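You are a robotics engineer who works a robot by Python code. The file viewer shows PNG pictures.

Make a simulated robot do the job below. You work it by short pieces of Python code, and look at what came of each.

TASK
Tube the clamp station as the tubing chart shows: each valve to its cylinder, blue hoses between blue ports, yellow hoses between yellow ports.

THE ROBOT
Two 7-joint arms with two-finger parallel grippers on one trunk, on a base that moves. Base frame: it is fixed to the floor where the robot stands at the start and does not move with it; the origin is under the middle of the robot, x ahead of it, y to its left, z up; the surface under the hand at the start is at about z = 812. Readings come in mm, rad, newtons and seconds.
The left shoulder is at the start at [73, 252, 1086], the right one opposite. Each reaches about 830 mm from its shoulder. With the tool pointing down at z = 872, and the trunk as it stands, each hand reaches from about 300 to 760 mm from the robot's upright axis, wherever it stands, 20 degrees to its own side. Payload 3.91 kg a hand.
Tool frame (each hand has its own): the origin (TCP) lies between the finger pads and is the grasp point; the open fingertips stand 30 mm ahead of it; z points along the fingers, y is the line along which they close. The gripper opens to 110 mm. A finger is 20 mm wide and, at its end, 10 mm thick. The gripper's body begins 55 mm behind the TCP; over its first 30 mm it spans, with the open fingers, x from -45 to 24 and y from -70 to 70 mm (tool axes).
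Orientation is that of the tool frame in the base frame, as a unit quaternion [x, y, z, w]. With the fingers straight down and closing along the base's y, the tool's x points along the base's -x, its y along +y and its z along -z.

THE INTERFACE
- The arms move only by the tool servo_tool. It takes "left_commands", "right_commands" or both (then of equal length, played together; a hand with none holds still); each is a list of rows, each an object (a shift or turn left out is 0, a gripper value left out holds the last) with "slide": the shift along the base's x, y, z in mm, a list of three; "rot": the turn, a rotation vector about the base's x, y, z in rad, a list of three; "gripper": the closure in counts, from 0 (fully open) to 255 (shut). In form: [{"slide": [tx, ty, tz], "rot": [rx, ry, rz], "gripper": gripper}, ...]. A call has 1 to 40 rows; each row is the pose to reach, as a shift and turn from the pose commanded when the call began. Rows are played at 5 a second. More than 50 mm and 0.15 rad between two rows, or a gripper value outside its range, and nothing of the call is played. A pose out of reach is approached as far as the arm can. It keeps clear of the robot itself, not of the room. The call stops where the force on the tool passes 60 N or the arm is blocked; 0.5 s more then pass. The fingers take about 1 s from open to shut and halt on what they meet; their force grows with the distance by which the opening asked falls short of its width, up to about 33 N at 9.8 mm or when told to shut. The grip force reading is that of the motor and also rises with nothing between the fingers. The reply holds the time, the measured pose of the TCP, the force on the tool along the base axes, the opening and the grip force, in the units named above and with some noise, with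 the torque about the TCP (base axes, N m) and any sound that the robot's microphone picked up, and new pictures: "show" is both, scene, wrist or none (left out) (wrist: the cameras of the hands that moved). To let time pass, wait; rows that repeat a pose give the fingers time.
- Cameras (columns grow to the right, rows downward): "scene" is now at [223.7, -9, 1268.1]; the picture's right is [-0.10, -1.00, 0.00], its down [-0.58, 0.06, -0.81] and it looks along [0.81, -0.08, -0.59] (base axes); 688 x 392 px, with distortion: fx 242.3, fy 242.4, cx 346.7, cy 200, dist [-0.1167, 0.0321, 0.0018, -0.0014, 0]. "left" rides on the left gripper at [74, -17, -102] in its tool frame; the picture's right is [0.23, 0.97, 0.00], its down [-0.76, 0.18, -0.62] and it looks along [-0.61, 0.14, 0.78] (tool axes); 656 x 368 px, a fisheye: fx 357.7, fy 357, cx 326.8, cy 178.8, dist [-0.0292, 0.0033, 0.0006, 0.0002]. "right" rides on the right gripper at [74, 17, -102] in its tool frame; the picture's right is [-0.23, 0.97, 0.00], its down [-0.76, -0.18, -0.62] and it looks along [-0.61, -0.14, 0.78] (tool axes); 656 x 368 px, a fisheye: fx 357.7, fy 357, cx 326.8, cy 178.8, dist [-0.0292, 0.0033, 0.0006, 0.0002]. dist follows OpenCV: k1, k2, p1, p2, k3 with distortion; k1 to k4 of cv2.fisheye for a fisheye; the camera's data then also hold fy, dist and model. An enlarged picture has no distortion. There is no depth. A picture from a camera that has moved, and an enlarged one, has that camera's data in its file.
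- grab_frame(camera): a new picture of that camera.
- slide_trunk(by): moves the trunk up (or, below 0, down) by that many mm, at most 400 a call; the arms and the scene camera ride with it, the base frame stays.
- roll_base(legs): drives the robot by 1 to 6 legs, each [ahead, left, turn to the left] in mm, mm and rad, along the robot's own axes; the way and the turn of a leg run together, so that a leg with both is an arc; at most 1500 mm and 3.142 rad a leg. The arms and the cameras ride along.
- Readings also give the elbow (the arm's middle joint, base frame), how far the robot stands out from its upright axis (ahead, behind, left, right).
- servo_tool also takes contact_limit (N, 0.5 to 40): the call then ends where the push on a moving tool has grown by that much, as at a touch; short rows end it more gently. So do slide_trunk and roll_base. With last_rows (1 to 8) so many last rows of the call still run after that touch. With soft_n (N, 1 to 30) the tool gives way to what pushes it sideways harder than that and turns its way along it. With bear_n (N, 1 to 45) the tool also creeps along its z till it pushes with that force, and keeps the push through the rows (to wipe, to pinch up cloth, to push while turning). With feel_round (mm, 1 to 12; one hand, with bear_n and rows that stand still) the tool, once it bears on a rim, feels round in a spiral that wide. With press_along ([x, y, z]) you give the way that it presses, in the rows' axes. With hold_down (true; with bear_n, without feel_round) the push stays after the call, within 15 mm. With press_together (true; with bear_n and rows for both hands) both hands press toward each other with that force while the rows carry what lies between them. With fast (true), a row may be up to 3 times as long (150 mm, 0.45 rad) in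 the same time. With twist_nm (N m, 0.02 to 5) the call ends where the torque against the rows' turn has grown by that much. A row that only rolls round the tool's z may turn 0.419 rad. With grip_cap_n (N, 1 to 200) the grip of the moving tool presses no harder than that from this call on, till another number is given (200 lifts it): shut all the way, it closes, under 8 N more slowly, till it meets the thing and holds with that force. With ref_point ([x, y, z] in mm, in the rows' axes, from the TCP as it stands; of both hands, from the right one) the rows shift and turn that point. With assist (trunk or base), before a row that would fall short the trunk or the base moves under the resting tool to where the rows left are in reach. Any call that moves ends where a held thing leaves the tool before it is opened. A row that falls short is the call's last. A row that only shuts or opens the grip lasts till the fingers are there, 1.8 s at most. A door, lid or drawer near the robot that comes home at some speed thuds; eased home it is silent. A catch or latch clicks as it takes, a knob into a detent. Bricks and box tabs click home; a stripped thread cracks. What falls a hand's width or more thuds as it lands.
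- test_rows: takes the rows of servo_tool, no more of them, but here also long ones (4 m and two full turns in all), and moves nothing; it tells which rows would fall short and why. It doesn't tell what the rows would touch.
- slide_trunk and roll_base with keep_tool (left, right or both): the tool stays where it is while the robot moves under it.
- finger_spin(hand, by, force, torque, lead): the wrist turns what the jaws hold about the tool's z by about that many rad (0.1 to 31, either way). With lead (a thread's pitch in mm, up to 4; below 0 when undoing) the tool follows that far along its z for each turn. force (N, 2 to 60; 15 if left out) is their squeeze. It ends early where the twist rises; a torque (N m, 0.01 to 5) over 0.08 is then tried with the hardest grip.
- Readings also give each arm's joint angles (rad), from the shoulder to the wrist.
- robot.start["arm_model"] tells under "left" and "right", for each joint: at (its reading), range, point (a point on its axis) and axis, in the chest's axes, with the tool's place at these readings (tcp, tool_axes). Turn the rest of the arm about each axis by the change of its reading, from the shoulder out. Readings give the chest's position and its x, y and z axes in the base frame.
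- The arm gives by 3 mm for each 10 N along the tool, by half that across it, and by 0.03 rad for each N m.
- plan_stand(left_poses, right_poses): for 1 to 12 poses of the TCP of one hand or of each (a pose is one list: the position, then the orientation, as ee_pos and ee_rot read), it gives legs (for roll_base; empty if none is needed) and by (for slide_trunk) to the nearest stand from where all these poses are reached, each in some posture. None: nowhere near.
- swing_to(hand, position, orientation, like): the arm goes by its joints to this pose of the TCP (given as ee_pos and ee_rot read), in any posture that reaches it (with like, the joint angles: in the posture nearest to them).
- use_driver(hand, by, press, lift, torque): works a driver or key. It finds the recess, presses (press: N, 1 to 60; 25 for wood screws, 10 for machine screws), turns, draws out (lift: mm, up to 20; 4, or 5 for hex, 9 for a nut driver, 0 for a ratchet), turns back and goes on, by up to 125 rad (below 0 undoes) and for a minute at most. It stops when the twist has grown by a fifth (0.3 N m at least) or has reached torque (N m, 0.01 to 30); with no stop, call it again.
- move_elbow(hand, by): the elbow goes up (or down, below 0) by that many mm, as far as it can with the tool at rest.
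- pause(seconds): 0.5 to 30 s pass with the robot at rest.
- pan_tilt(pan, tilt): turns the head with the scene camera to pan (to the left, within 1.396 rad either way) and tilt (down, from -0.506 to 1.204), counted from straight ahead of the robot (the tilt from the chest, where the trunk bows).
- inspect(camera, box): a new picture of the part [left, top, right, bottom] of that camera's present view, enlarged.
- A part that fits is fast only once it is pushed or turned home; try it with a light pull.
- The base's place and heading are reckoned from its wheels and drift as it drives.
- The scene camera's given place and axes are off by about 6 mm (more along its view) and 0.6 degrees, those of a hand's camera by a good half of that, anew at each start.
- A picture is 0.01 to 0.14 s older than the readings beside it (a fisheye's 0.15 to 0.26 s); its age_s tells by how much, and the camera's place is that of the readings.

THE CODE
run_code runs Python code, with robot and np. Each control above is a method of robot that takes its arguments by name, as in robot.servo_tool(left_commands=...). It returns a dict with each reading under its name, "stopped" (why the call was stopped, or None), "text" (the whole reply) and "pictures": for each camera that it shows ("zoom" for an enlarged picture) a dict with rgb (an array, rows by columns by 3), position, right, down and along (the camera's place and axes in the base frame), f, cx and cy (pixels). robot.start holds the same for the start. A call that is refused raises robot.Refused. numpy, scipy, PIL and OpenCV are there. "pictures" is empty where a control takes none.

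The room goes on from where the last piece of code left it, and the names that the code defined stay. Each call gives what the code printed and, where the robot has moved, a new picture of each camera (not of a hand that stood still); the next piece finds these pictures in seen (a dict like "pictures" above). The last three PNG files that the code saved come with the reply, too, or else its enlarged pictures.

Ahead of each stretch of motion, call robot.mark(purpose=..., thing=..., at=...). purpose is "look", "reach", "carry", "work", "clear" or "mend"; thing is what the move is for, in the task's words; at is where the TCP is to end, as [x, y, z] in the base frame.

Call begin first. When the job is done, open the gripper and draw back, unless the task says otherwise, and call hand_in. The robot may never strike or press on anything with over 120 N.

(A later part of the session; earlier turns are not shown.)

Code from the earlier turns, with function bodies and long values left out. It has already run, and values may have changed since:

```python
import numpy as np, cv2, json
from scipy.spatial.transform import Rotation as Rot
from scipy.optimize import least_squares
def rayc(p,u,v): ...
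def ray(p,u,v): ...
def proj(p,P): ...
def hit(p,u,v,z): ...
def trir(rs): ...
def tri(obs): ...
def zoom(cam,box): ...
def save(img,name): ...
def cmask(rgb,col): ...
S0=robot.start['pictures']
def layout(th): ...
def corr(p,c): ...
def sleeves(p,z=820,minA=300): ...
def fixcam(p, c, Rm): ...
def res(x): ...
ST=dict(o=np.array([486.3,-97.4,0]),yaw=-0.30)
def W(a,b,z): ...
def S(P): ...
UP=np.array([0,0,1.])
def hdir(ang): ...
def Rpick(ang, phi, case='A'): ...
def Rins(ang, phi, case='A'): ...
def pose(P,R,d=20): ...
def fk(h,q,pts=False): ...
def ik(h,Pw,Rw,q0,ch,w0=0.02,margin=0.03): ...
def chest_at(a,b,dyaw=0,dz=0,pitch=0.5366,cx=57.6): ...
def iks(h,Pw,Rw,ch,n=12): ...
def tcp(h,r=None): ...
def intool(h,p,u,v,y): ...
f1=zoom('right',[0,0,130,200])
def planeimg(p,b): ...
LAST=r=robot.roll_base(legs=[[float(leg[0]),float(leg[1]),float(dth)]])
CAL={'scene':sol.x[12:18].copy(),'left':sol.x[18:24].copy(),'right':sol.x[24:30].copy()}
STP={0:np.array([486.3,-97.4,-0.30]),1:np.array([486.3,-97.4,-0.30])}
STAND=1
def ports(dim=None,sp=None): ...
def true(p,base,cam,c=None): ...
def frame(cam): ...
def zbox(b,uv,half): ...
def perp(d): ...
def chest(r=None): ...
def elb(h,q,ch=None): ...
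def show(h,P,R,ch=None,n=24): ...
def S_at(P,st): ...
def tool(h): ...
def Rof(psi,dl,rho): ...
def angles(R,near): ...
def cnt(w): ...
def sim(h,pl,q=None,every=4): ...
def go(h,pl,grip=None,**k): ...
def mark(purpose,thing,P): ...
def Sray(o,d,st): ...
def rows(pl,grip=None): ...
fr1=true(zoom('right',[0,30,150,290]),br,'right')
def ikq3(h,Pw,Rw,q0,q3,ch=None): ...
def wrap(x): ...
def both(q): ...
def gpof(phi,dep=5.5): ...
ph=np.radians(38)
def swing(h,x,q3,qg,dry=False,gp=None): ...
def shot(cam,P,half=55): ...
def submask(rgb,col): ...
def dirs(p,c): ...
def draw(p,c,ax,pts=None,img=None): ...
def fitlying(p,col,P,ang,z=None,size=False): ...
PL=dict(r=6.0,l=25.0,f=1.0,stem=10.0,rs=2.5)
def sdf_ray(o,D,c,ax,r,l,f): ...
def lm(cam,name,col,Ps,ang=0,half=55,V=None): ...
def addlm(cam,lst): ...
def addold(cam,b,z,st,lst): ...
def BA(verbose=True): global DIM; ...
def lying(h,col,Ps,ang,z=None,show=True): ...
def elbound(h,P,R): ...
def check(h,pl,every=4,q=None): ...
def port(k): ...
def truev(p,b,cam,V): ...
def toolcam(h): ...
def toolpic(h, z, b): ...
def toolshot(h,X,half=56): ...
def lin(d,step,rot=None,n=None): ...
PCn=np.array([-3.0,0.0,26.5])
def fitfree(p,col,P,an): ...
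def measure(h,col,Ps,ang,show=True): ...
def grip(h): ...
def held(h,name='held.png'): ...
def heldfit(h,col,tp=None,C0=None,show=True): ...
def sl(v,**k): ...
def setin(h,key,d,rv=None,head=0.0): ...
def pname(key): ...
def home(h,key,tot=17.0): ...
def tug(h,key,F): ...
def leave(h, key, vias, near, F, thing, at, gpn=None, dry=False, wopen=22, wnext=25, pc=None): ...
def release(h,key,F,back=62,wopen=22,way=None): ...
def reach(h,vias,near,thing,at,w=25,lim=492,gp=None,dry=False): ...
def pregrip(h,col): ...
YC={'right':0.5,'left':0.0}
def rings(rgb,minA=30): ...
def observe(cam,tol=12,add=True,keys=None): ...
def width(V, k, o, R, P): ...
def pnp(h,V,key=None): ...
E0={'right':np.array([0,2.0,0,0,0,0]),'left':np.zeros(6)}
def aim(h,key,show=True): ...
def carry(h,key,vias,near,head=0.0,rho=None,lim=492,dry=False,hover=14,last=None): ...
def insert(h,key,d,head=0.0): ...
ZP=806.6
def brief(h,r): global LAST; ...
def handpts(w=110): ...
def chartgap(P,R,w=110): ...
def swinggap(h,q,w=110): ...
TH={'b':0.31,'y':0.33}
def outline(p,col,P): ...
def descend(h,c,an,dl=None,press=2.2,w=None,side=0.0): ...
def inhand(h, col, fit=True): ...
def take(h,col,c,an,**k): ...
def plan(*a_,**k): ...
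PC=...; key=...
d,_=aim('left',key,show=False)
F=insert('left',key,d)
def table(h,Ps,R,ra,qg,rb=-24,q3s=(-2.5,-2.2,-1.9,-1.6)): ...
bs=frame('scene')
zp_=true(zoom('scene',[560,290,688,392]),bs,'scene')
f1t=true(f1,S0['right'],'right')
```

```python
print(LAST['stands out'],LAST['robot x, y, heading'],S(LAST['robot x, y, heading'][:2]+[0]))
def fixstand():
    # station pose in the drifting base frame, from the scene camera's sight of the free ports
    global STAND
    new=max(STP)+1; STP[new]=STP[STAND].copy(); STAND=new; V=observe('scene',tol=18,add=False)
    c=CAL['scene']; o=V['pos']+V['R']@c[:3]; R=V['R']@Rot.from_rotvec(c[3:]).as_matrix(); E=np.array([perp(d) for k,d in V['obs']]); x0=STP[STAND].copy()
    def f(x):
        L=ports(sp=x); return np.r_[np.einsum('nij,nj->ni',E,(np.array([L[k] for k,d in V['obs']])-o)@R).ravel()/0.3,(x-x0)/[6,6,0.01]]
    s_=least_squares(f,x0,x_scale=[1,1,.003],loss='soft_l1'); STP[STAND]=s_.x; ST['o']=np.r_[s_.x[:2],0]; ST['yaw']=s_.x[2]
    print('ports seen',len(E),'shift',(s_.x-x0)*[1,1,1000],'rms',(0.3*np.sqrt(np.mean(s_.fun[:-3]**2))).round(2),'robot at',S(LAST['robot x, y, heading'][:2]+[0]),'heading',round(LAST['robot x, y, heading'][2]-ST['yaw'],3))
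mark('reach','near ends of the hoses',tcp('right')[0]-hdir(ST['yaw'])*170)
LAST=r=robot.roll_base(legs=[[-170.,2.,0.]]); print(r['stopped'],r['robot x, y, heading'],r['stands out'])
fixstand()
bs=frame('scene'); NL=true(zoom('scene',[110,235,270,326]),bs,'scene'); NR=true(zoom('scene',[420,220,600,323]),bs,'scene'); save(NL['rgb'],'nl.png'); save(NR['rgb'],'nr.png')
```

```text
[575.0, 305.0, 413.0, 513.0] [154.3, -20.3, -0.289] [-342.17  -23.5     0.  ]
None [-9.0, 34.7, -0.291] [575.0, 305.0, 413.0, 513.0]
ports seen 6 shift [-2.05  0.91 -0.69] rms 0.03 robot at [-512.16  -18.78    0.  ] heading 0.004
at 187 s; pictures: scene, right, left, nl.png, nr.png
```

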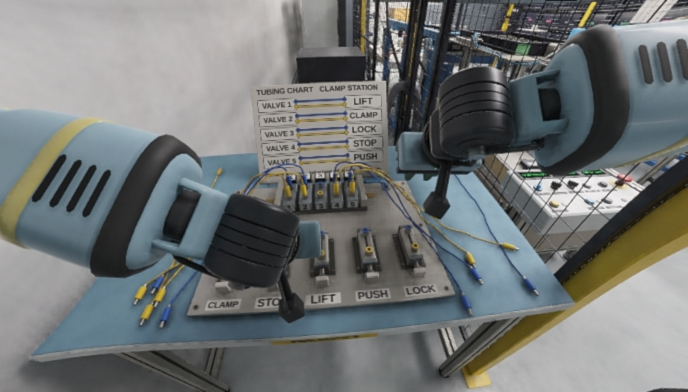

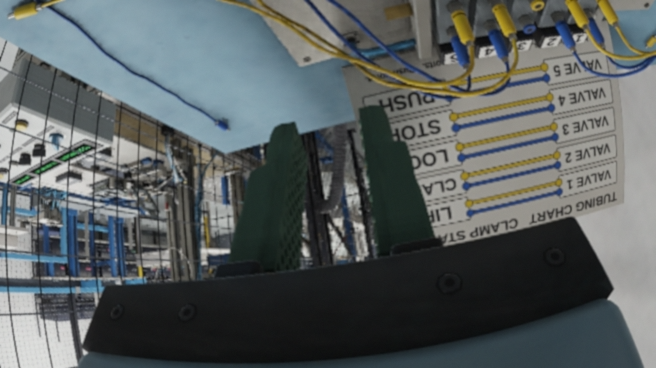

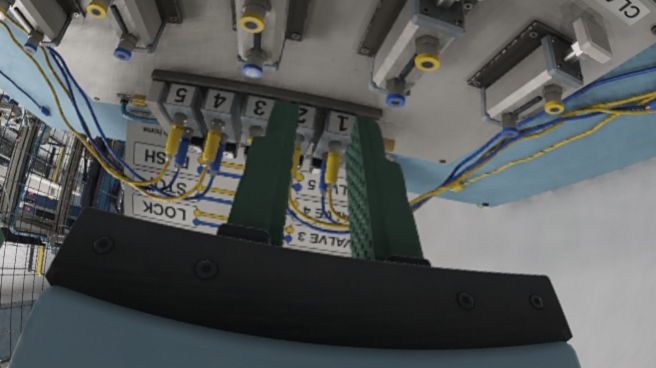

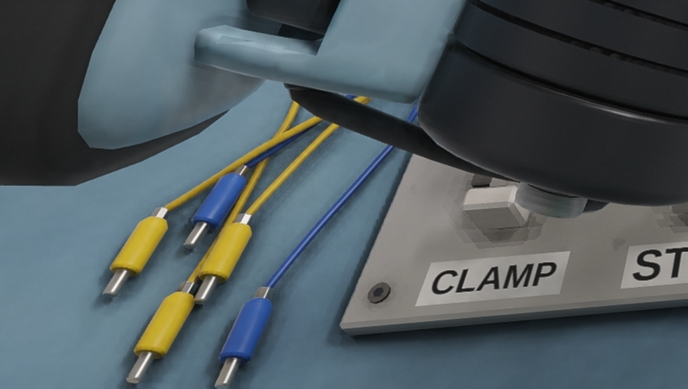

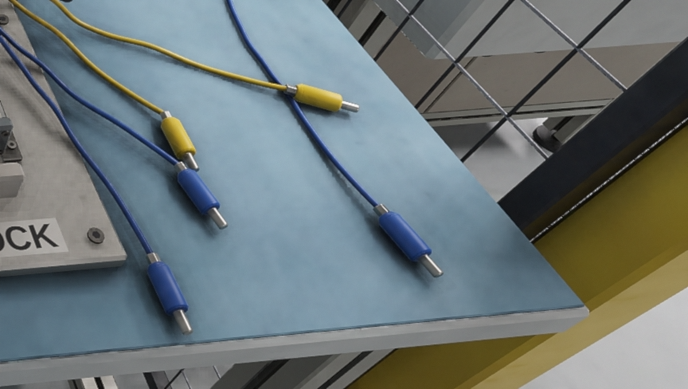

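```python
NEAR={}
for n,(p,t,c_) in dict(L5=(NL,(109,292),(161,213)),L4=(NL,(189,246),(243,171)),L2=(NL,(201,299),(245,219)),L3=(NL,(134,379),(188,288)),L1=(NL,(223,384),(264,293)),
                       R1=(NR,(186,329),(153,258)),R2=(NR,(223,225),(180,167)),R3=(NR,(194,166),(166,115)),R4=(NR,(439,273),(381,210)),R5=(NR,(357,108),(291,90))).items():
    A=S(hit(p,*t,807.5));B=S(hit(p,*c_,807.5)); NEAR[n]=((A*0.40+B*0.60),np.arctan2(*(A-B)[1::-1])); print(n,NEAR[n][0][:2].round(1),round(NEAR[n][1],2),round(np.linalg.norm(A-B),1))
tb=true(bs,bs,'scene'); pf=true(zoom('scene',[440,335,540,392]),bs,'scene'); save(pf['rgb'],'pf.png')
print('table corner',S(hit(NR,586,308,801)),'plate corner',S(hit(NR,126,257,811)),S(hit(NL,341,326,811)))
def topview(pics,a0,a1,b0,b1,z,s=2.0):
    Bg,Ag=np.meshgrid(np.arange(b1,b0,-1/s),np.arange(a1,a0,-1/s)); c,sn=np.cos(ST['yaw']),np.sin(ST['yaw'])
    P=np.c_[Ag.ravel()*c-Bg.ravel()*sn,Ag.ravel()*sn+Bg.ravel()*c,np.full(Ag.size,z)]+ST['o']; out=np.zeros(Ag.shape+(3,),np.uint8)
    for p in pics:
        uv=proj(p,P).astype(np.float32); im=cv2.remap(p['rgb'],uv[:,0].reshape(Ag.shape),uv[:,1].reshape(Ag.shape),1); m=im.sum(2)>0; out[m]=im[m]
    for a_ in range(int(np.ceil(a0/50))*50,a1,50):
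        y=int((a1-a_)*s); cv2.line(out,(0,y),(12,y),(255,0,0)); cv2.putText(out,str(a_),(14,y+4),0,0.4,(255,0,0))
    for b_ in range(int(np.ceil(b0/50))*50,b1,50):
        x=int((b1-b_)*s); cv2.line(out,(x,0),(x,12),(255,0,0)); cv2.putText(out,str(b_),(x-12,24),0,0.4,(255,0,0))
    return out
save(np.hstack([topview([tb,NL],-150,100,240,470,806,2.5),topview([tb,NR],-150,100,-500,-240,806,2.5)]),'top.png')
```

```text
L5 [-35.4 394.2] 3.11 42.5
L4 [-13.3 364.6] 3.01 43.5
L2 [-43.  346.3] -3.14 42.6
L3 [-79.4 356.5] 3.11 42.8
L1 [-85.3 315.2] -3.09 42.8
R1 [-106.7 -285.5] 3.13 41.8
R2 [ -48. -335.] -2.98 42.6
R3 [  -6.7 -342.4] 3.12 41.0
R4 [ -88.8 -446.7] -2.98 42.1
R5 [  15.2 -457.7] -2.05 41.8
table corner [-138.17 -526.71  801.  ] plate corner [ -89.61 -267.91  811.  ] [-90.01 267.77 811.  ]
at 187 s; pictures: pf.png, top.png
```

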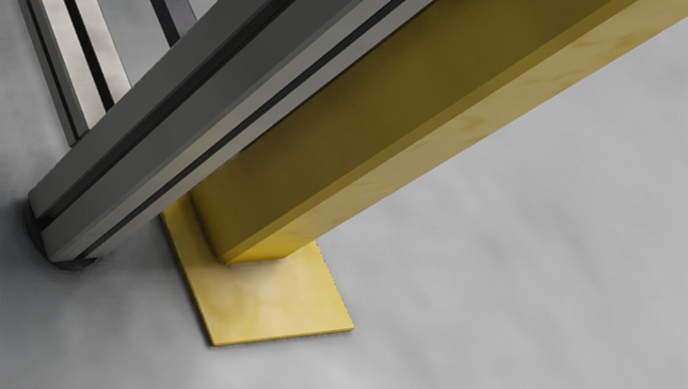

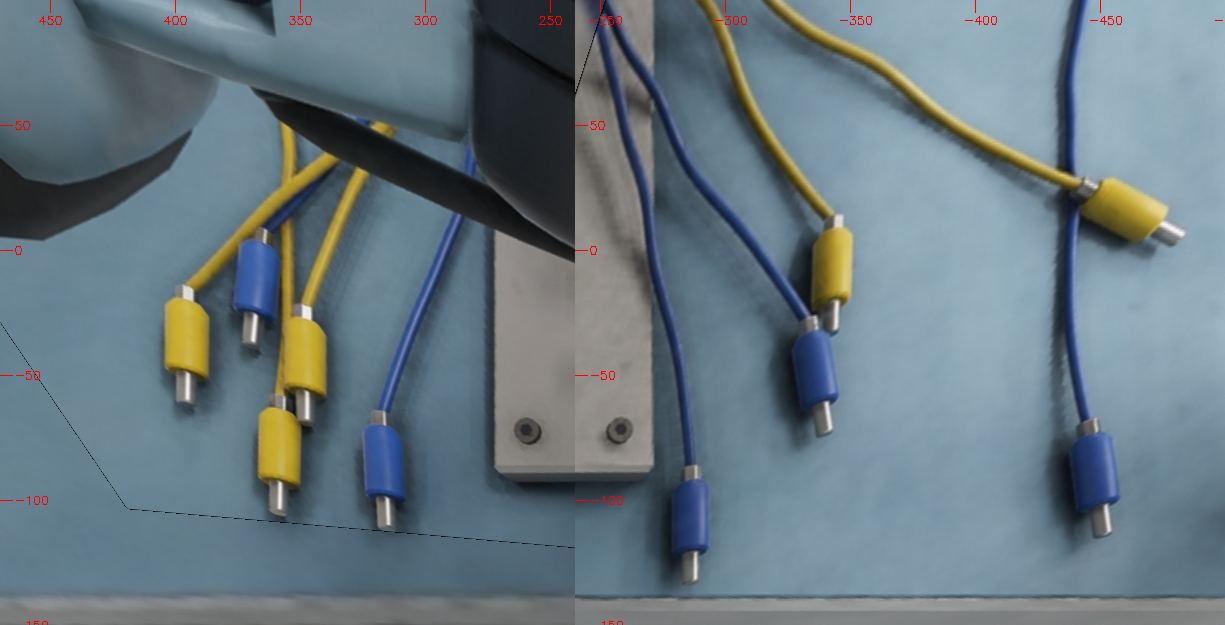

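```python
print('post',S(hit(pf,224,262,4)),S(hit(pf,285,257,4)))
QN=[2.3,0.6,-2.2,1.4,2.1,-1.75,0.25]
def simswing(h,x,q3,qg=QN,n=11):
    R=Rof(*x[3:]); q,e=ikq3(h,W(*x[:3])-R@PCn,R,qg,q3); ch=chest(); q0=np.array(LAST[h+'_joint angles']); print(h,np.round(x,2),q,round(e,4))
    for t in np.linspace(0,1,n):
        T,RR,Pj,A=fk(h,q0+(q-q0)*t,True); f=lambda X:S(ch[1]@X+ch[0]).round(); X=np.array([f(T+RR@p) for p in handpts(24)])
        print(' ',round(t,2),'gp',f(T+RR@PCn),'low',X[X[:,2].argmin()],'bmax',X[:,1].min(),X[:,1].max(),'wr',f(Pj[5]),'el',f(Pj[3]))
    return q
simswing('left',[-15,370,900,np.pi,ph+0.25,0],-2.3)
simswing('right',[-70,-300,910,np.pi-0.2,ph+0.25,0],-2.3)
```

```text
post [-113.39 -608.04    4.  ] [-114.47 -656.35    4.  ]
left [-15.   370.   900.     3.14   0.91   0.  ] [ 2.43  0.68 -2.3   1.13  2.22 -1.87  0.27] 0.0
  0.0 gp [-18.  45. 930.] low [-26.  33. 919.] bmax -25.0 115.0 wr [-154.   46. 1098.] el [-153.  322. 1235.]
  0.1 gp [-59.  20. 892.] low [-78.  33. 881.] bmax -40.0 121.0 wr [-114.   56. 1098.] el [-153.  333. 1228.]
  0.2 gp [-69. -31. 907.] low [-82. -16. 894.] bmax -53.0 96.0 wr [ -76.   72. 1097.] el [-153.  344. 1221.]
  0.3 gp [-19. -70. 955.] low [-40. -69. 945.] bmax -82.0 56.0 wr [ -39.   94. 1095.] el [-154.  354. 1213.]
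  0.4 gp [  82.  -57. 1004.] low [ 86.  56. 980.] bmax -74.0 93.0 wr [  -4.  121. 1093.] el [-156.  365. 1206.]
  0.5 gp [ 189.   25. 1024.] low [122. 104. 973.] bmax 5.0 162.0 wr [  27.  153. 1090.] el [-158.  375. 1198.]
  0.6 gp [ 251.  156. 1002.] low [144. 163. 959.] bmax 99.0 283.0 wr [  55.  190. 1087.] el [-161.  385. 1191.]
  0.7 gp [240. 286. 950.] low [230. 279. 930.] bmax 208.0 363.0 wr [  78.  231. 1083.] el [-164.  395. 1183.]
  0.8 gp [165. 371. 898.] low [158. 355. 882.] bmax 245.0 394.0 wr [  96.  275. 1079.] el [-167.  405. 1176.]
  0.9 gp [ 66. 392. 876.] low [ 64. 371. 865.] bmax 276.0 436.0 wr [ 108.  322. 1076.] el [-171.  415. 1168.]
  1.0 gp [-15. 370. 900.] low [-12. 358. 893.] bmax 300.0 440.0 wr [ 115.  370. 1073.] el [-176.  424. 1161.]
right [ -70.   -300.    910.      2.94    0.91    0.  ] [ 2.55  0.72 -2.3   1.55  2.41 -1.65  0.76] 0.0
  0.0 gp [  54. -191. 1014.] low [  45. -202. 1003.] bmax -260.0 -112.0 wr [ -81. -179. 1182.] el [-198. -461. 1226.]
  0.1 gp [   7. -131.  977.] low [ -11. -142.  963.] bmax -244.0 -82.0 wr [ -63. -188. 1173.] el [-197. -462. 1223.]
  0.2 gp [-16. -70. 994.] low [-29. -82. 978.] bmax -204.0 -50.0 wr [ -46. -199. 1164.] el [-196. -463. 1219.]
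  0.3 gp [   8.  -32. 1039.] low [ -13.  -31. 1029.] bmax -169.0 -20.0 wr [ -29. -212. 1155.] el [-195. -465. 1215.]
  0.4 gp [  73.  -38. 1077.] low [  72. -147. 1037.] bmax -185.0 -24.0 wr [ -13. -225. 1145.] el [-195. -466. 1212.]
  0.5 gp [ 149.  -91. 1078.] low [  77. -161. 1020.] bmax -254.0 -74.0 wr [   1. -240. 1135.] el [-194. -467. 1208.]
  0.6 gp [ 194. -174. 1035.] low [  83. -176. 1005.] bmax -338.0 -153.0 wr [  15. -255. 1124.] el [-193. -469. 1204.]
  0.7 gp [ 183. -255.  965.] low [ 168. -259.  944.] bmax -377.0 -196.0 wr [  27. -272. 1114.] el [-193. -470. 1200.]
  0.8 gp [ 116. -307.  902.] low [  95. -297.  890.] bmax -371.0 -214.0 wr [  38. -289. 1104.] el [-192. -472. 1197.]
  0.9 gp [  19. -318.  879.] low [  23. -305.  874.] bmax -387.0 -236.0 wr [  48. -307. 1093.] el [-192. -473. 1193.]
  1.0 gp [ -70. -300.  910.] low [ -69. -312.  903.] bmax -391.0 -237.0 wr [  57. -326. 1083.] el [-192. -474. 1189.]
at 187 s; pictures: none, as the robot has not moved
```

```python
a,b=NEAR['L5'][0][:2]
mark('reach','yellow hose of valve 1, near plug',W(a,b,ZP)-Rof(np.pi,ph,0)@PCn)
r=swing('left',[-15,370,930,np.pi,ph+0.25,0],-2.35,QN,gp=PCn)
a,b=NEAR['R1'][0][:2]
mark('reach','blue hose of valve 5, near plug',W(a,b,ZP)-Rof(np.pi-0.2,ph,0)@PCn)
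r=swing('right',[-78,-300,915,np.pi-0.2,ph+0.25,0],-2.3,QN,gp=PCn)
```

```text
t=193.7 stop=None gp=[-16.  368.7 931.1] F=[0.5, -0.5, 0.1] w=22.6 q=[ 2.52  0.66 -2.37  1.14  2.28 -1.9   0.26] el=[-181.  424. 1183.] cz=1100.6 
t=200.6 stop=None gp=[ -79.6 -299.   915. ] F=[0.3, 0.5, 0.1] w=24.5 q=[ 2.51  0.78 -2.2   1.6   2.36 -1.69  0.82] el=[-199. -487. 1178.] cz=1102.9
at 201 s; pictures: scene, right, left
```

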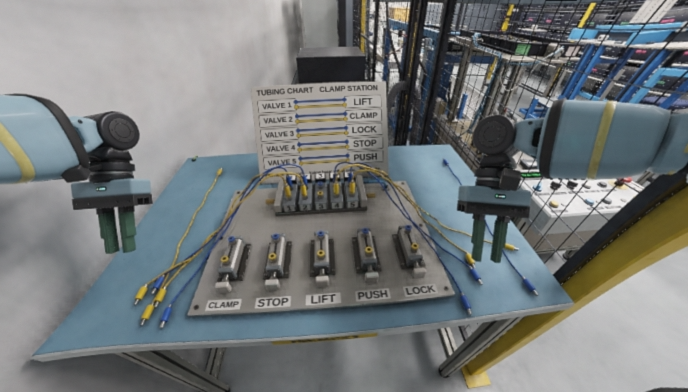

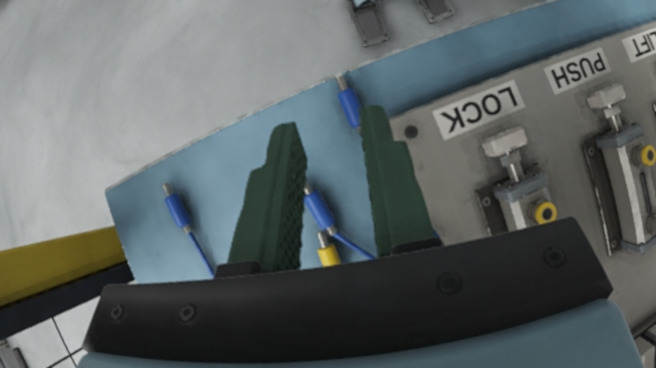

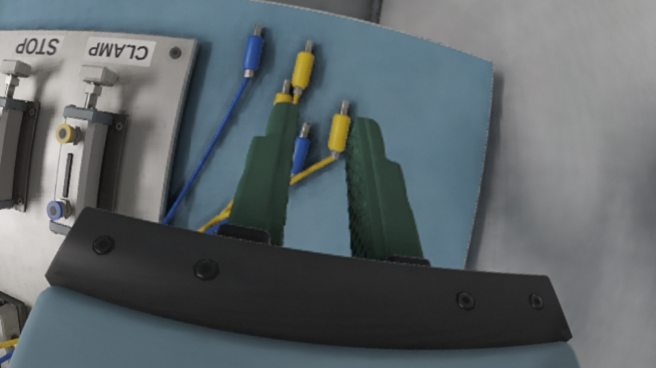

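```python
fixstand(); bs=frame('scene')
zL=true(zoom('scene',[130,150,330,300]),bs,'scene'); zR=true(zoom('scene',[320,150,500,290]),bs,'scene'); save(zL['rgb'],'zL.png'); save(zR['rgb'],'zR.png')
zk=shot('right',W(-20,-225,830),90); im=zk['rgb'].copy()
for zz,col in ((853,(255,0,0)),(812,(0,255,0))):
    cv2.polylines(im,[np.round(proj(zk,[W(-20,-215,zz),W(75,-215,zz),W(75,-181,zz),W(-20,-181,zz)])).astype(np.int32)],True,col,1)
save(im,'lock.png')
```

```text
ports seen 12 shift [0.04 0.02 0.01] rms 0.04 robot at [-512.73  -18.75    0.  ] heading 0.003
at 201 s; pictures: zL.png, zR.png, lock.png
```

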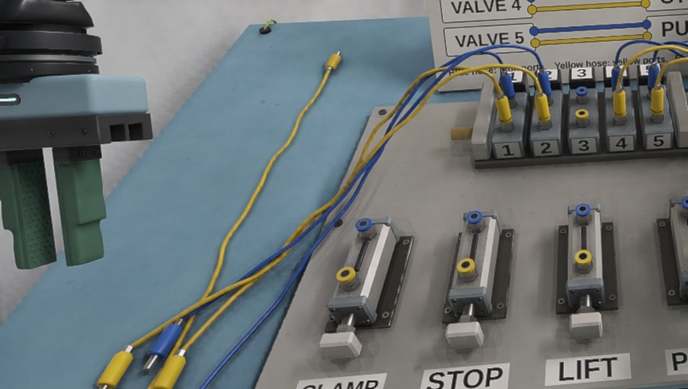

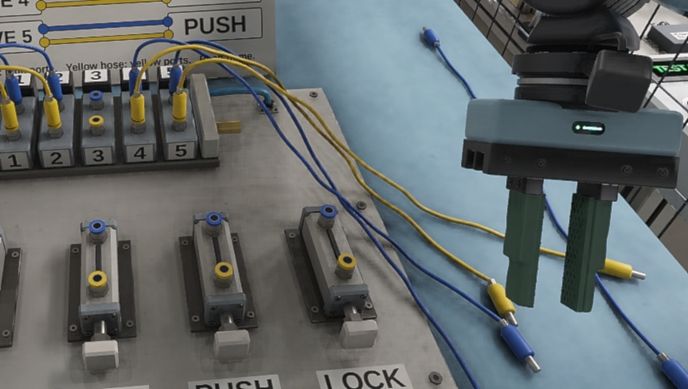

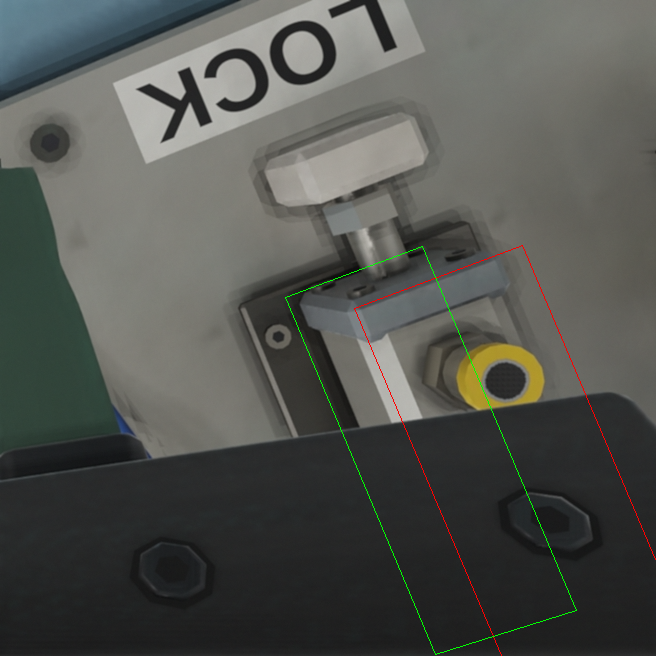

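```python
a,b=NEAR['R1'][0][:2]; psi=np.pi-0.2; TH['b']=0.31
reach('right',[[a+1,b,ZP+28,psi,ph,0]],[psi,ph+0.25,0],'blue hose of valve 5, near plug',W(a,b,ZP)-Rof(psi,ph,0)@PCn,w=24,lim=560)
c,an=measure('right','b',(a,b),np.pi)
```

```text
rows 6 bound 514 every row is in reach
t=201.9 stop=None gp=[-105.9 -285.8  834.6] F=[0.3, -0.2, 0.6] w=24.5 q=[ 2.24  0.71 -2.17  1.48  2.4  -1.72  0.77] el=[-173. -468. 1113.] cz=1101.1 
plug [-108.37 -286.17  807.59] ang 3.139 err 0.041 | on table [-108.67 -286.22  806.6 ] [ 6.3  26.83  1.32]
at 202 s; pictures: scene, right, plug.png
```

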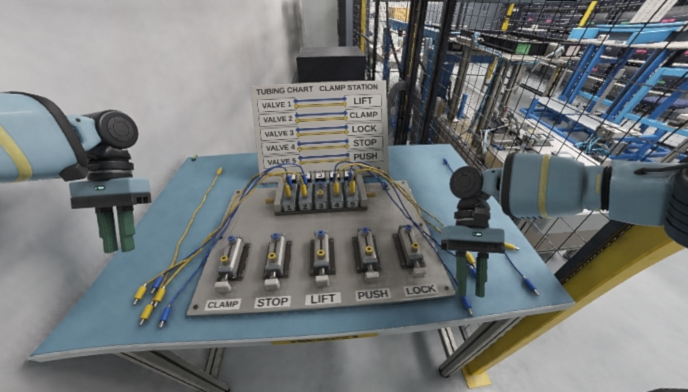

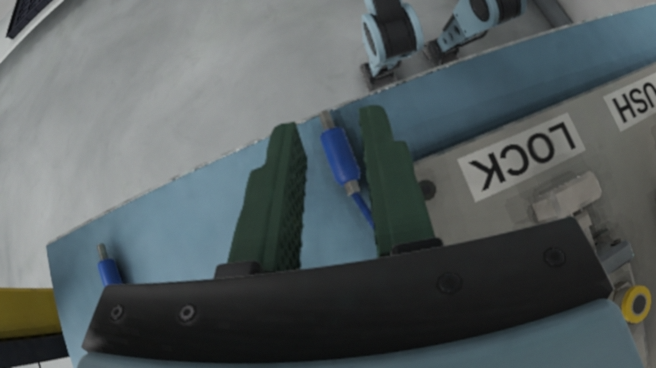

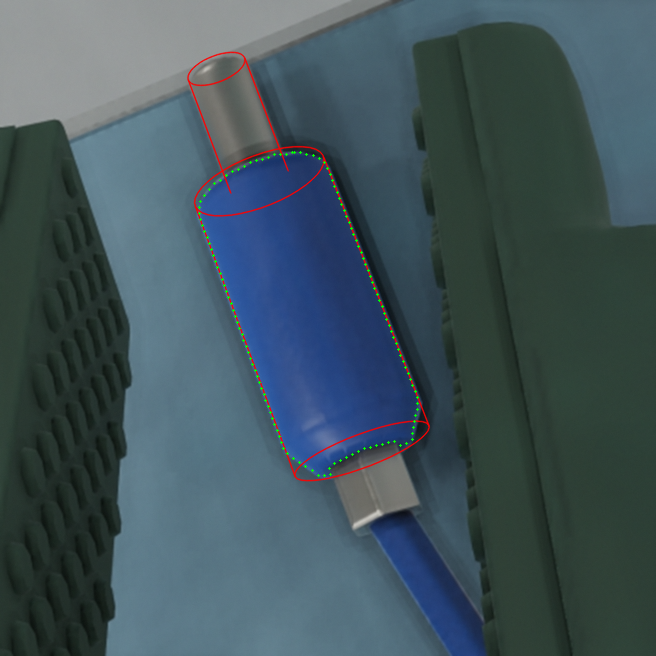

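```python
PC=take('right','b',c+hdir(an)*2.0,an-0.2,side=2.0,w=21)
```

```text
descend [ -4.85  -2.34 -30.  ] rot [ 0.01  0.   -0.01]
t=203.3 stop=None gp=[-111.9 -288.   806.9] F=[-2.7, 0.3, 9.9] w=20.5 q=[ 2.15  0.72 -2.13  1.44  2.35 -1.7   0.75] el=[-168. -470. 1089.] cz=1103.7 
in hand: along,side,yaw,r,l [-2.08  1.21 -0.26  6.27 26.44] err 0.063
t=204.1 stop=None gp=[-109.  -288.3  808.3] F=[-1.2, -0.1, 1.1] w=11.7 q=[ 2.15  0.72 -2.13  1.45  2.35 -1.7   0.75] el=[-171. -469. 1092.] cz=1103.3
at 204 s; pictures: scene, right, held.png
```

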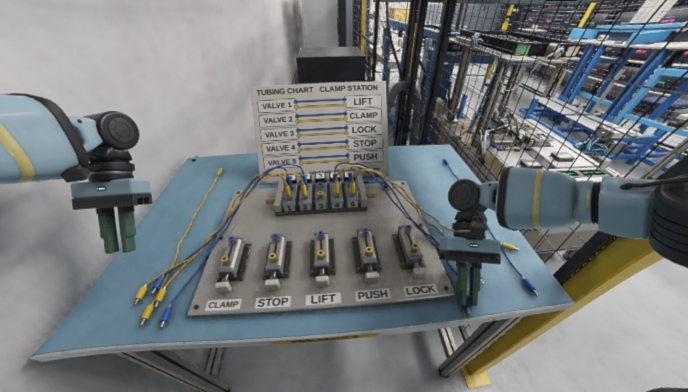

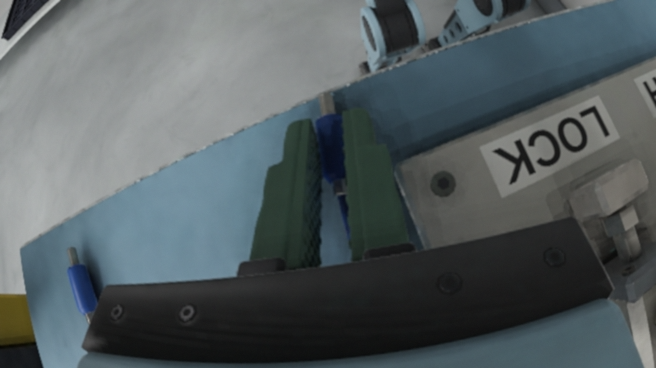

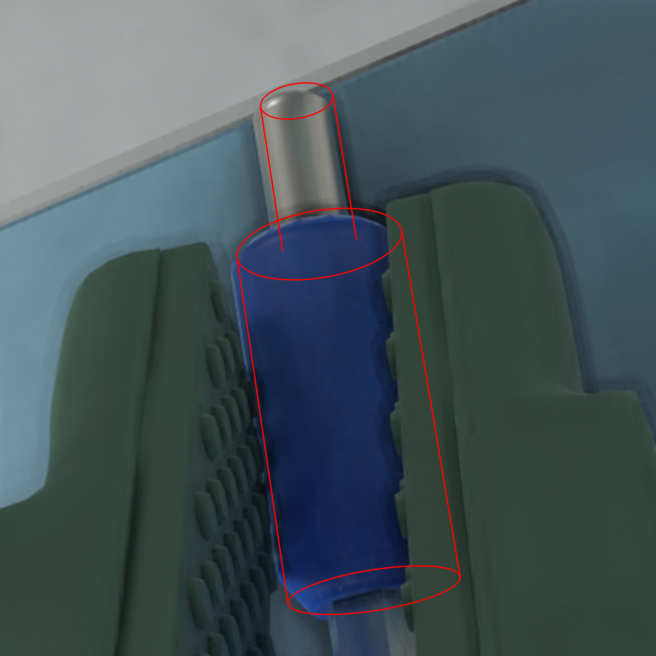

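```python
PC[1]=0.15; key=('C',3,'b'); DE=np.pi/2+ph
d=carry('right',key,[[-88,-265,895,np.pi-0.2,1.0,0],[0,-170,945,np.pi-0.1,1.7,0]],[psi,ph,0],last=[np.pi,DE,0],lim=570)
```

```text
rows 16 bound 512 every row is in reach
t=207.5 stop=None gp=[ 52.5 -98.3 903.5] F=[-0.6, -0.5, -0.2] w=11.7 q=[ 2.55  0.37 -2.13  2.    1.07 -1.11  1.82] el=[-144. -365. 1215.] cz=1101.0 
pnp e [ 0.81  2.44  0.15 -0.16  0.3  -0.13] rms 0.06 {'C3b': 4.231, 'C2b': 4.266}
tip-port [-0.21  1.21 15.22] axis [-1.  2.]
at 208 s; pictures: scene, right, aim.png
```

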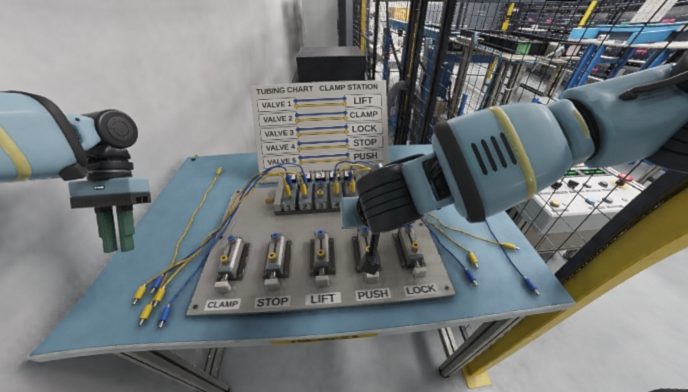

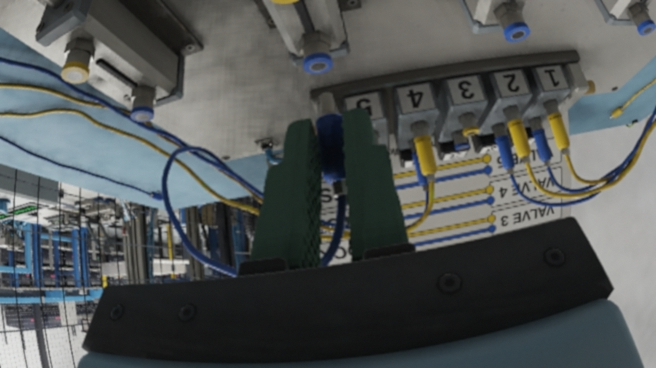

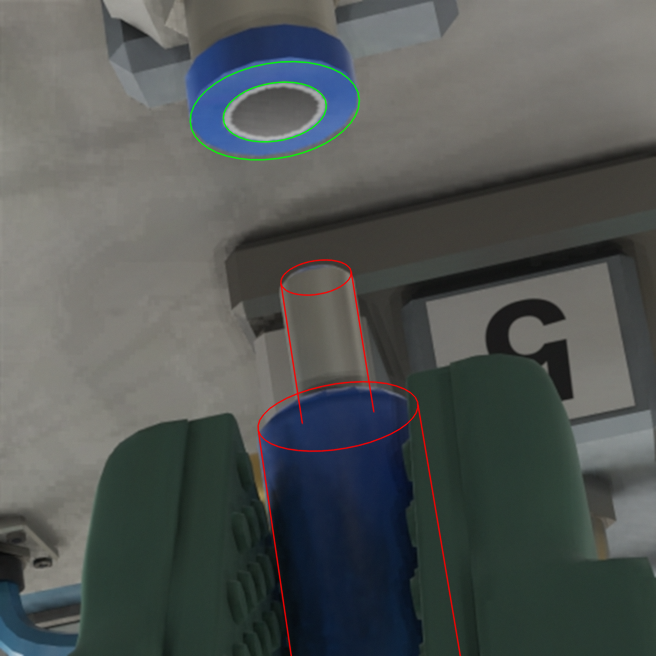

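```python
RW={('right','b'):4.235,('right','y'):4.217,('left','b'):4.215,('left','y'):4.198}
def pnp(h,V,key=None):
    L=ports(); c0=CAL[h]; X=np.array([L[k] for k,d in V['obs']]); E=np.array([perp(d) for k,d in V['obs']])
    def cam(e): return V['pos']+V['R']@(c0[:3]+e[:3]),V['R']@Rot.from_rotvec(c0[3:]).as_matrix()@Rot.from_rotvec(e[3:]).as_matrix()
    o,R=cam(E0[h]); sz=[(k,width(V,k,o,R,L[k])/(o[2]-L[k][2])) for k,d in V['obs'] if np.linalg.norm(L[k]-o)<180 and d[2]>0.9]
    def f(e):
        o,R=cam(e); v=(X-o)@R
        return np.r_[(np.einsum('nij,nj->ni',E,v)/np.hypot(0.06,np.linalg.norm(v,axis=1)*0.0003)[:,None]).ravel(),[(s*(o[2]-L[k][2])-RW[h,k[2]])/0.018 for k,s in sz],(e-E0[h])/[1.1,1.1,1.1,.0015,.0015,.0015]]
    s_=least_squares(f,E0[h],x_scale=[1,1,1,.002,.002,.002],loss='soft_l1',f_scale=2); e=s_.x; o,R=cam(e)
    oc,Rc=toolcam(h); Rt=R@Rc.T; ws={''.join(map(str,k)):round(float(width(V,k,o,R,L[k])),3) for k,d in V['obs']}
    print('pnp e',(e*[1,1,1,1e3,1e3,1e3]).round(1),'rms',np.sqrt(np.mean(s_.fun[:-6]**2)).round(2),ws)
    return o-Rt@oc,Rt
PC[1]=0.3; d,_=aim('right',key,show=False)
F=insert('right',key,d)
release('right',key,F)
```

```text
pnp e [ 0.8  2.4  0.2 -0.2  0.3 -0.1] rms 0.06 {'C3b': 4.237, 'C2b': 4.266}
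tip-port [-0.2   1.36 15.21] axis [-1.  2.]
t=209.7 stop=None gp=[  53.8 -100.5  884.3] F=[-1.5, 2.3, 3.8] w=11.7 q=[ 2.5   0.37 -2.14  2.    1.02 -1.11  1.84] el=[-138. -366. 1197.] cz=1101.0 
pnp e [ 1.8  3.1 -0.6  0.3 -0.7  0.8] rms 0.64 {'C3y': 4.191, 'C2b': 4.286}
tip-port [ 0.73  0.1  -3.08] axis [2. 3.]
t=211.2 stop=None gp=[ 53.5 -99.2 874.7] F=[-2.3, 0.6, 20.1] w=11.7 q=[ 2.47  0.35 -2.16  2.    0.96 -1.11  1.88] el=[-137. -362. 1194.] cz=1103.6 ['heard: snap']
pnp e [ 0.5  3.4 -0.4  0.5 -0.5 -0. ] rms 0.43 {'C3y': 4.194, 'C2b': 4.326, 'C2y': 4.251}
tip-port [  0.77   0.08 -12.72] axis [17. -0.]
pushed: depth 12.7 F 20.1 snap True
t=212.1 stop=None gp=[ 54.4 -98.6 874.4] F=[1.6, 3.5, -5.4] w=11.7 q=[ 2.48  0.36 -2.15  1.99  1.   -1.1   1.85] el=[-132. -364. 1196.] cz=1103.1 
pnp e [-0.1  3.3 -0.9 -0.5 -0.5  0.5] rms 0.82 {'C3y': 4.191, 'C2b': 4.303, 'C2y': 4.255}
tip-port [  0.62   0.07 -12.86] axis [-3.  0.]
pulled: depth 12.9 F [1.6, 3.5, -5.4]
t=214.1 stop=None gp=[ 15.2 -99.8 924.8] F=[-0.1, 0.2, 0.0] w=22.1 q=[ 2.61  0.4  -2.09  2.14  1.1  -1.18  1.88] el=[-153. -377. 1233.] cz=1100.8
at 214 s; pictures: scene, right, aim.png
```

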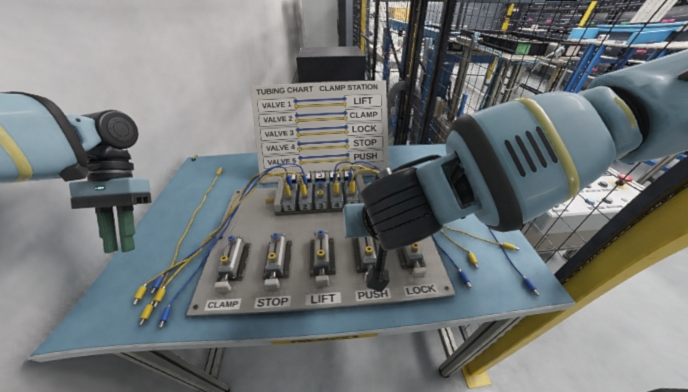

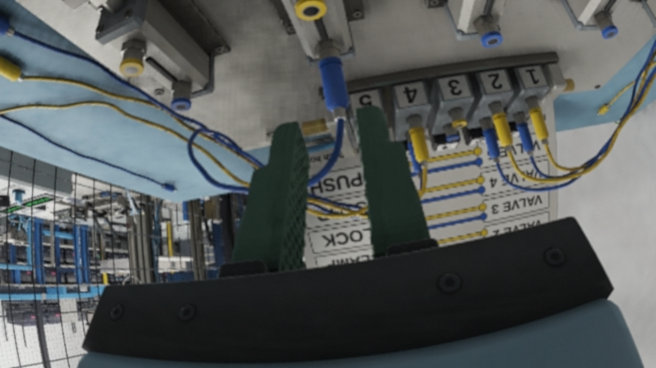

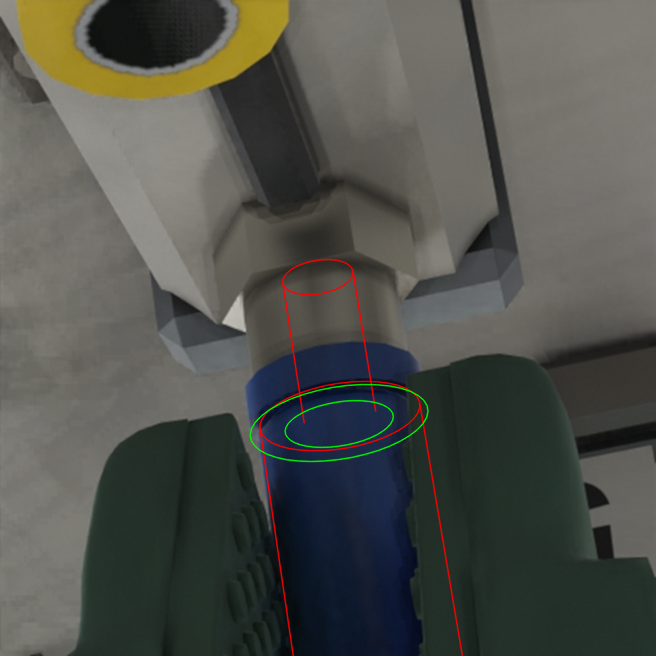

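```python
a,b=NEAR['R5'][0][:2]; psi=NEAR['R5'][1]+2*np.pi
reach('right',[[-20,-200,972,np.pi+0.2,1.75,0],[0,-375,915,np.pi+0.8,1.0,0],[a,b+1,ZP+28,psi,ph+0.02,0]],[np.pi,DE,0],'yellow hose of valve 5, near plug',W(a,b,ZP)-Rof(psi,ph,0)@PCn,w=24,lim=570)
c,an=measure('right','y',(a,b),psi)
p=shot('right',c,58); c0,ce=outline(p,'y',c); D=dirs(p,c0)
s_=least_squares(lambda x:sdf_ray(p['position'],D,x[:3],hdir(x[3])*np.cos(x[4])-UP*np.sin(x[4]),PL['r'],PL['l'],PL['f']),np.r_[c,an,0],loss='soft_l1',f_scale=0.1,x_scale=[1,1,1,.1,.1]); print('tilt fit',S(s_.x[:3]),s_.x[4])
```

```text
rows 18 bound 502 every row is in reach
t=218.0 stop=None gp=[  17.  -456.7  833.9] F=[0.3, -0.7, -0.2] w=24.4 q=[ 2.29  0.57 -2.31  1.3   1.52 -1.81 -0.45] el=[-148. -433. 1125.] cz=1100.8 
plug [  14.26 -457.74  806.67] ang -2.061 err 0.038 | on table [  14.25 -457.79  806.6 ] [ 6.26 27.07  1.85]
tilt fit [  14.28 -457.79  806.61] -0.11334477624179727
at 218 s; pictures: scene, right, plug.png
```

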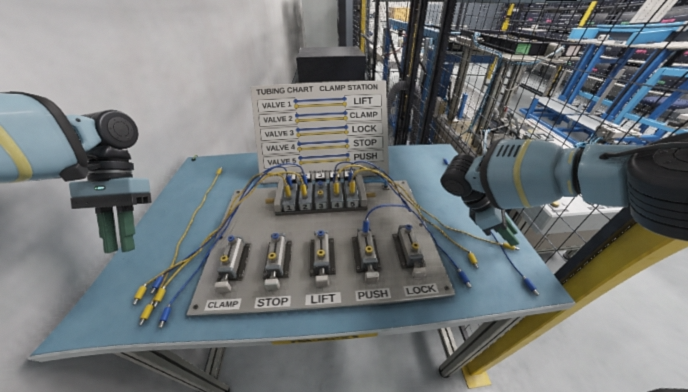

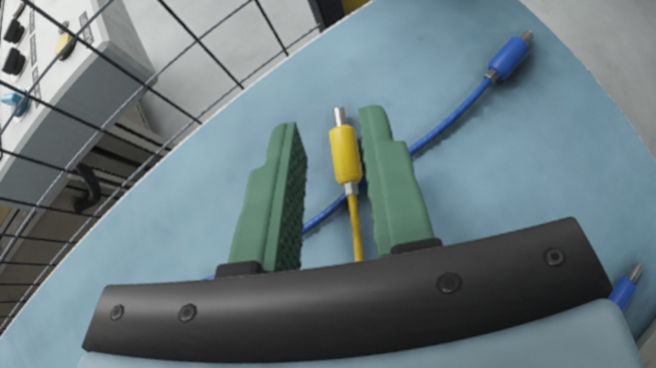

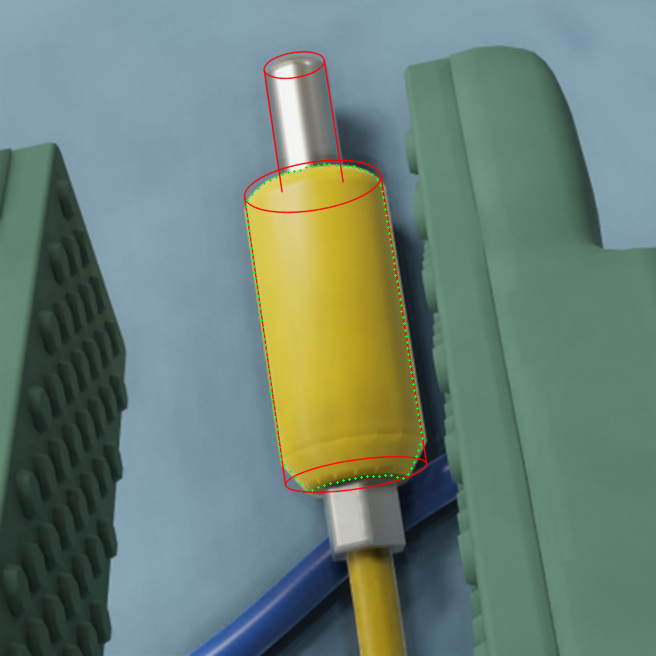

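```python
PC=take('right','y',c+hdir(an)*3.5,an,side=0.8,w=19,press=1.6); key=('C',3,'y')
d=carry('right',key,[[0,-385,895,np.pi+0.8,1.0,0],[-25,-220,950,np.pi+0.25,1.75,0],[-6,-115,930,np.pi+0.03,DE-0.08,0]],[psi,ph,0],last=[np.pi,DE,0],lim=570)
```

```text
descend [ -3.65  -4.52 -28.88] rot [-0.01  0.02 -0.01]
t=219.5 stop=None gp=[  11.7 -462.   805.4] F=[-0.1, -1.0, 3.9] w=19.3 q=[ 2.22  0.55 -2.31  1.26  1.51 -1.8  -0.44] el=[-145. -428. 1106.] cz=1100.8 
in hand: along,side,yaw,r,l [-3.77 -0.38 -0.    6.23 26.9 ] err 0.046
t=220.5 stop=None gp=[  12.2 -460.2  807.6] F=[-1.7, 0.8, 3.8] w=11.5 q=[ 2.22  0.55 -2.31  1.25  1.51 -1.8  -0.44] el=[-145. -428. 1106.] cz=1100.8 
rows 19 bound 520 every row is in reach
t=224.8 stop=None gp=[  -0.5 -101.4  901.6] F=[0.4, -0.9, -0.6] w=11.4 q=[ 2.46  0.44 -1.99  2.19  1.   -1.32  1.89] el=[-142. -387. 1188.] cz=1097.7 
pnp e [ 1.4  1.8  1.  -2.9  0.2  1.5] rms 5.42 {'C3y': 4.491, 'C2y': 4.23, 'C2b': 4.299}
tip-port [ 1.32 -0.98 14.64] axis [ 6. -3.]
at 225 s; pictures: scene, right, held.png, aim.png
```

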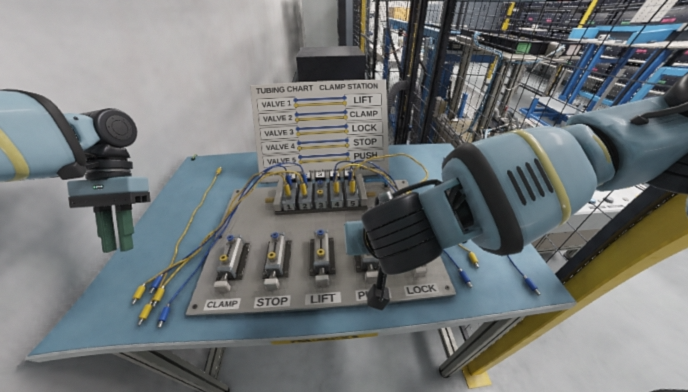

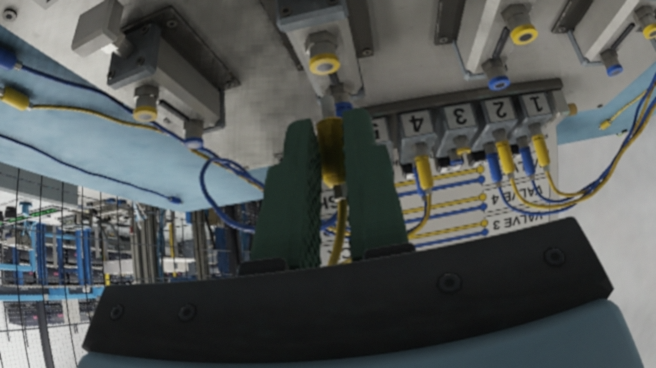

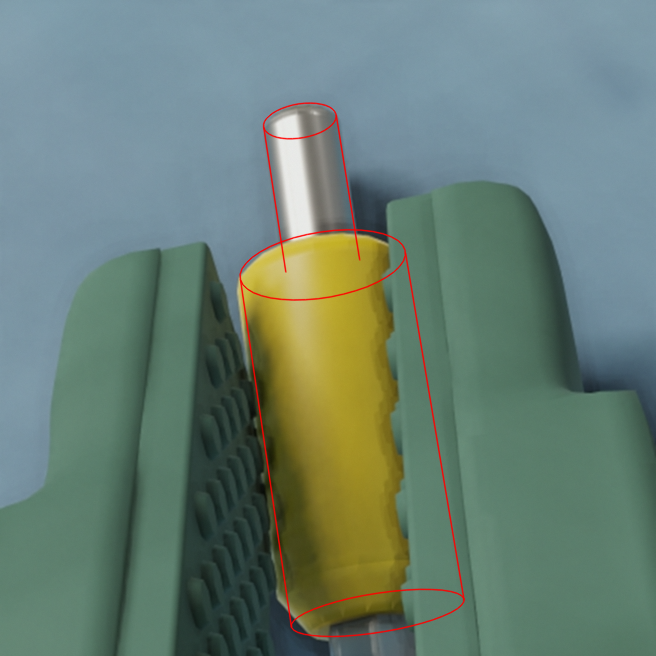

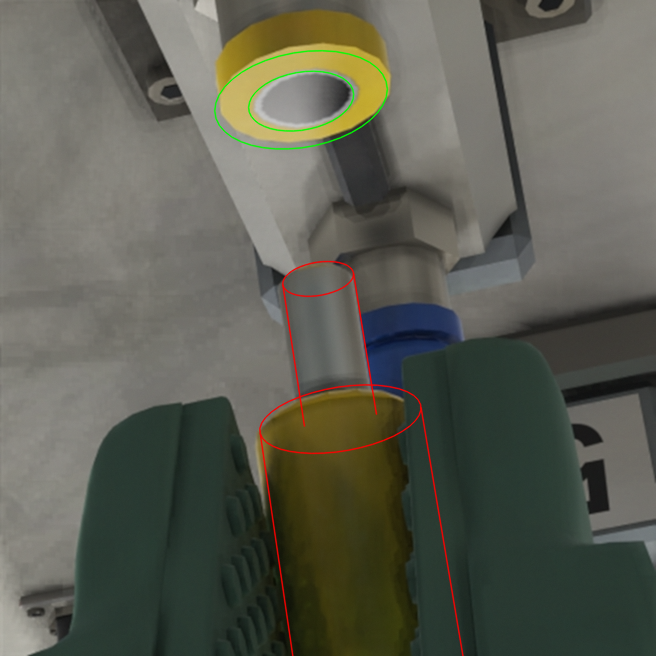

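```python
def rings(rgb,minA=30):
    out=[]; g=cv2.GaussianBlur(rgb,(0,0),0.8)
    for col in 'yb':
        s=submask(g,col); loc=cv2.dilate(cv2.GaussianBlur(s,(0,0),2),np.ones((13,13),np.uint8))
        m=(s>np.clip(0.55*loc,0.13,0.4)).astype(np.uint8)
        cs,hi=cv2.findContours(m,cv2.RETR_CCOMP,cv2.CHAIN_APPROX_NONE)
        if hi is None: continue
        for c,h in zip(cs,hi[0]):
            if h[3]>=0 and len(c)>=8 and cv2.contourArea(c)>minA:
                (x,y),(a,b),an=cv2.fitEllipse(c)
                if min(a,b)/max(a,b)<0.2: continue
                if abs(cv2.contourArea(c)/(np.pi*a*b/4)-1)>0.04: continue
                out.append((col,x,y,max(a,b),min(a,b),0,c[:,0].astype(float)))
    return out
d,_=aim('right',key)
```

```text
pnp e [ 1.2  2.6  0.3 -0.9 -0.2  0. ] rms 0.35 {'C4y': 4.228, 'C3y': 4.219, 'C2y': 4.227, 'C2b': 4.256, 'C1b': 4.309}
tip-port [ 0.68 -1.32 15.22] axis [ 4. -4.]
at 225 s; pictures: aim.png
```

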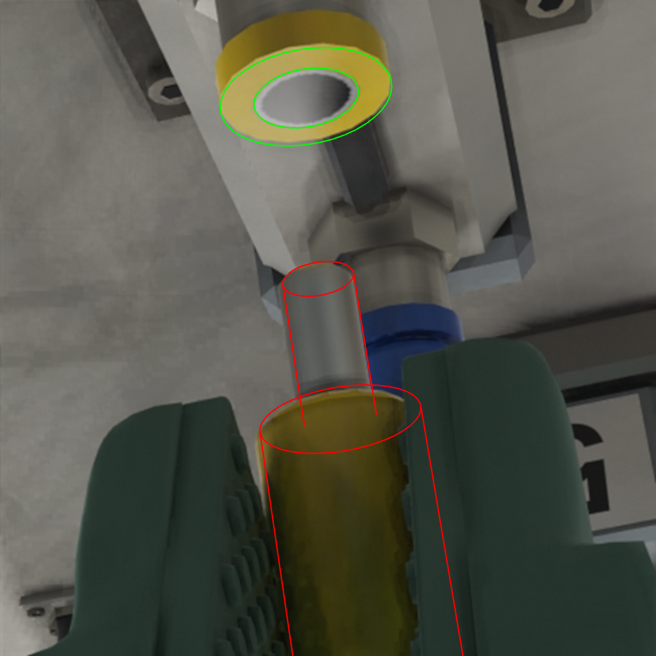

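```python
PC[1]=0.25; YC['right']=0.3; d,_=aim('right',key,show=False)
F=insert('right',key,d)
release('right',key,F)
```

```text
pnp e [ 1.2  2.6  0.3 -0.9 -0.1  0. ] rms 0.32 {'C4y': 4.224, 'C3y': 4.223, 'C2y': 4.226, 'C2b': 4.248, 'C1b': 4.297}
tip-port [ 0.68 -1.57 15.22] axis [ 4. -4.]
t=226.8 stop=None gp=[  0.6 -98.8 882.6] F=[-1.7, -1.1, 2.3] w=11.4 q=[ 2.42  0.42 -2.01  2.18  0.95 -1.32  1.91] el=[-133. -385. 1173.] cz=1097.7 
pnp e [ 0.   4.  -0.4 -0.9 -0.1  0.5] rms 0.25 {'C4y': 4.207, 'C2y': 4.24, 'C2b': 4.3}
tip-port [ 1.17 -0.21 -2.36] axis [ 5. -5.]
t=228.2 stop=None gp=[  0.1 -98.4 873.5] F=[-5.1, -1.6, 21.6] w=11.4 q=[ 2.37  0.41 -2.04  2.17  0.88 -1.32  1.94] el=[-130. -377. 1167.] cz=1104.4 ['heard: snap']
pnp e [-0.4  3.1  0.2 -0.1 -0.3  1.3] rms 0.16 {'C4y': 4.184, 'C2b': 4.273, 'C2y': 4.257}
tip-port [  1.27  -0.11 -12.57] axis [22. -4.]
pushed: depth 12.6 F 21.6 snap True
t=229.1 stop=None gp=[  1.2 -99.3 873.6] F=[-2.8, -1.2, -6.7] w=11.4 q=[ 2.37  0.42 -2.02  2.16  0.92 -1.32  1.92] el=[-131. -380. 1166.] cz=1104.5 
pnp e [ 0.2  2.5 -0.8 -1.9  1.2 -0.7] rms 0.81 {'C4y': 4.214, 'C2y': 4.236, 'C2b': 4.308}
tip-port [  1.06  -0.11 -12.49] axis [-5. -6.]
pulled: depth 12.5 F [-2.8, -1.2, -6.7]
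t=231.1 stop=None gp=[-35.2 -98.2 923.2] F=[0.4, -0.2, 0.2] w=22.4 q=[ 2.51  0.43 -1.95  2.3   1.06 -1.4   1.96] el=[-143. -382. 1203.] cz=1099.2
at 231 s; pictures: scene, right, aim.png
```

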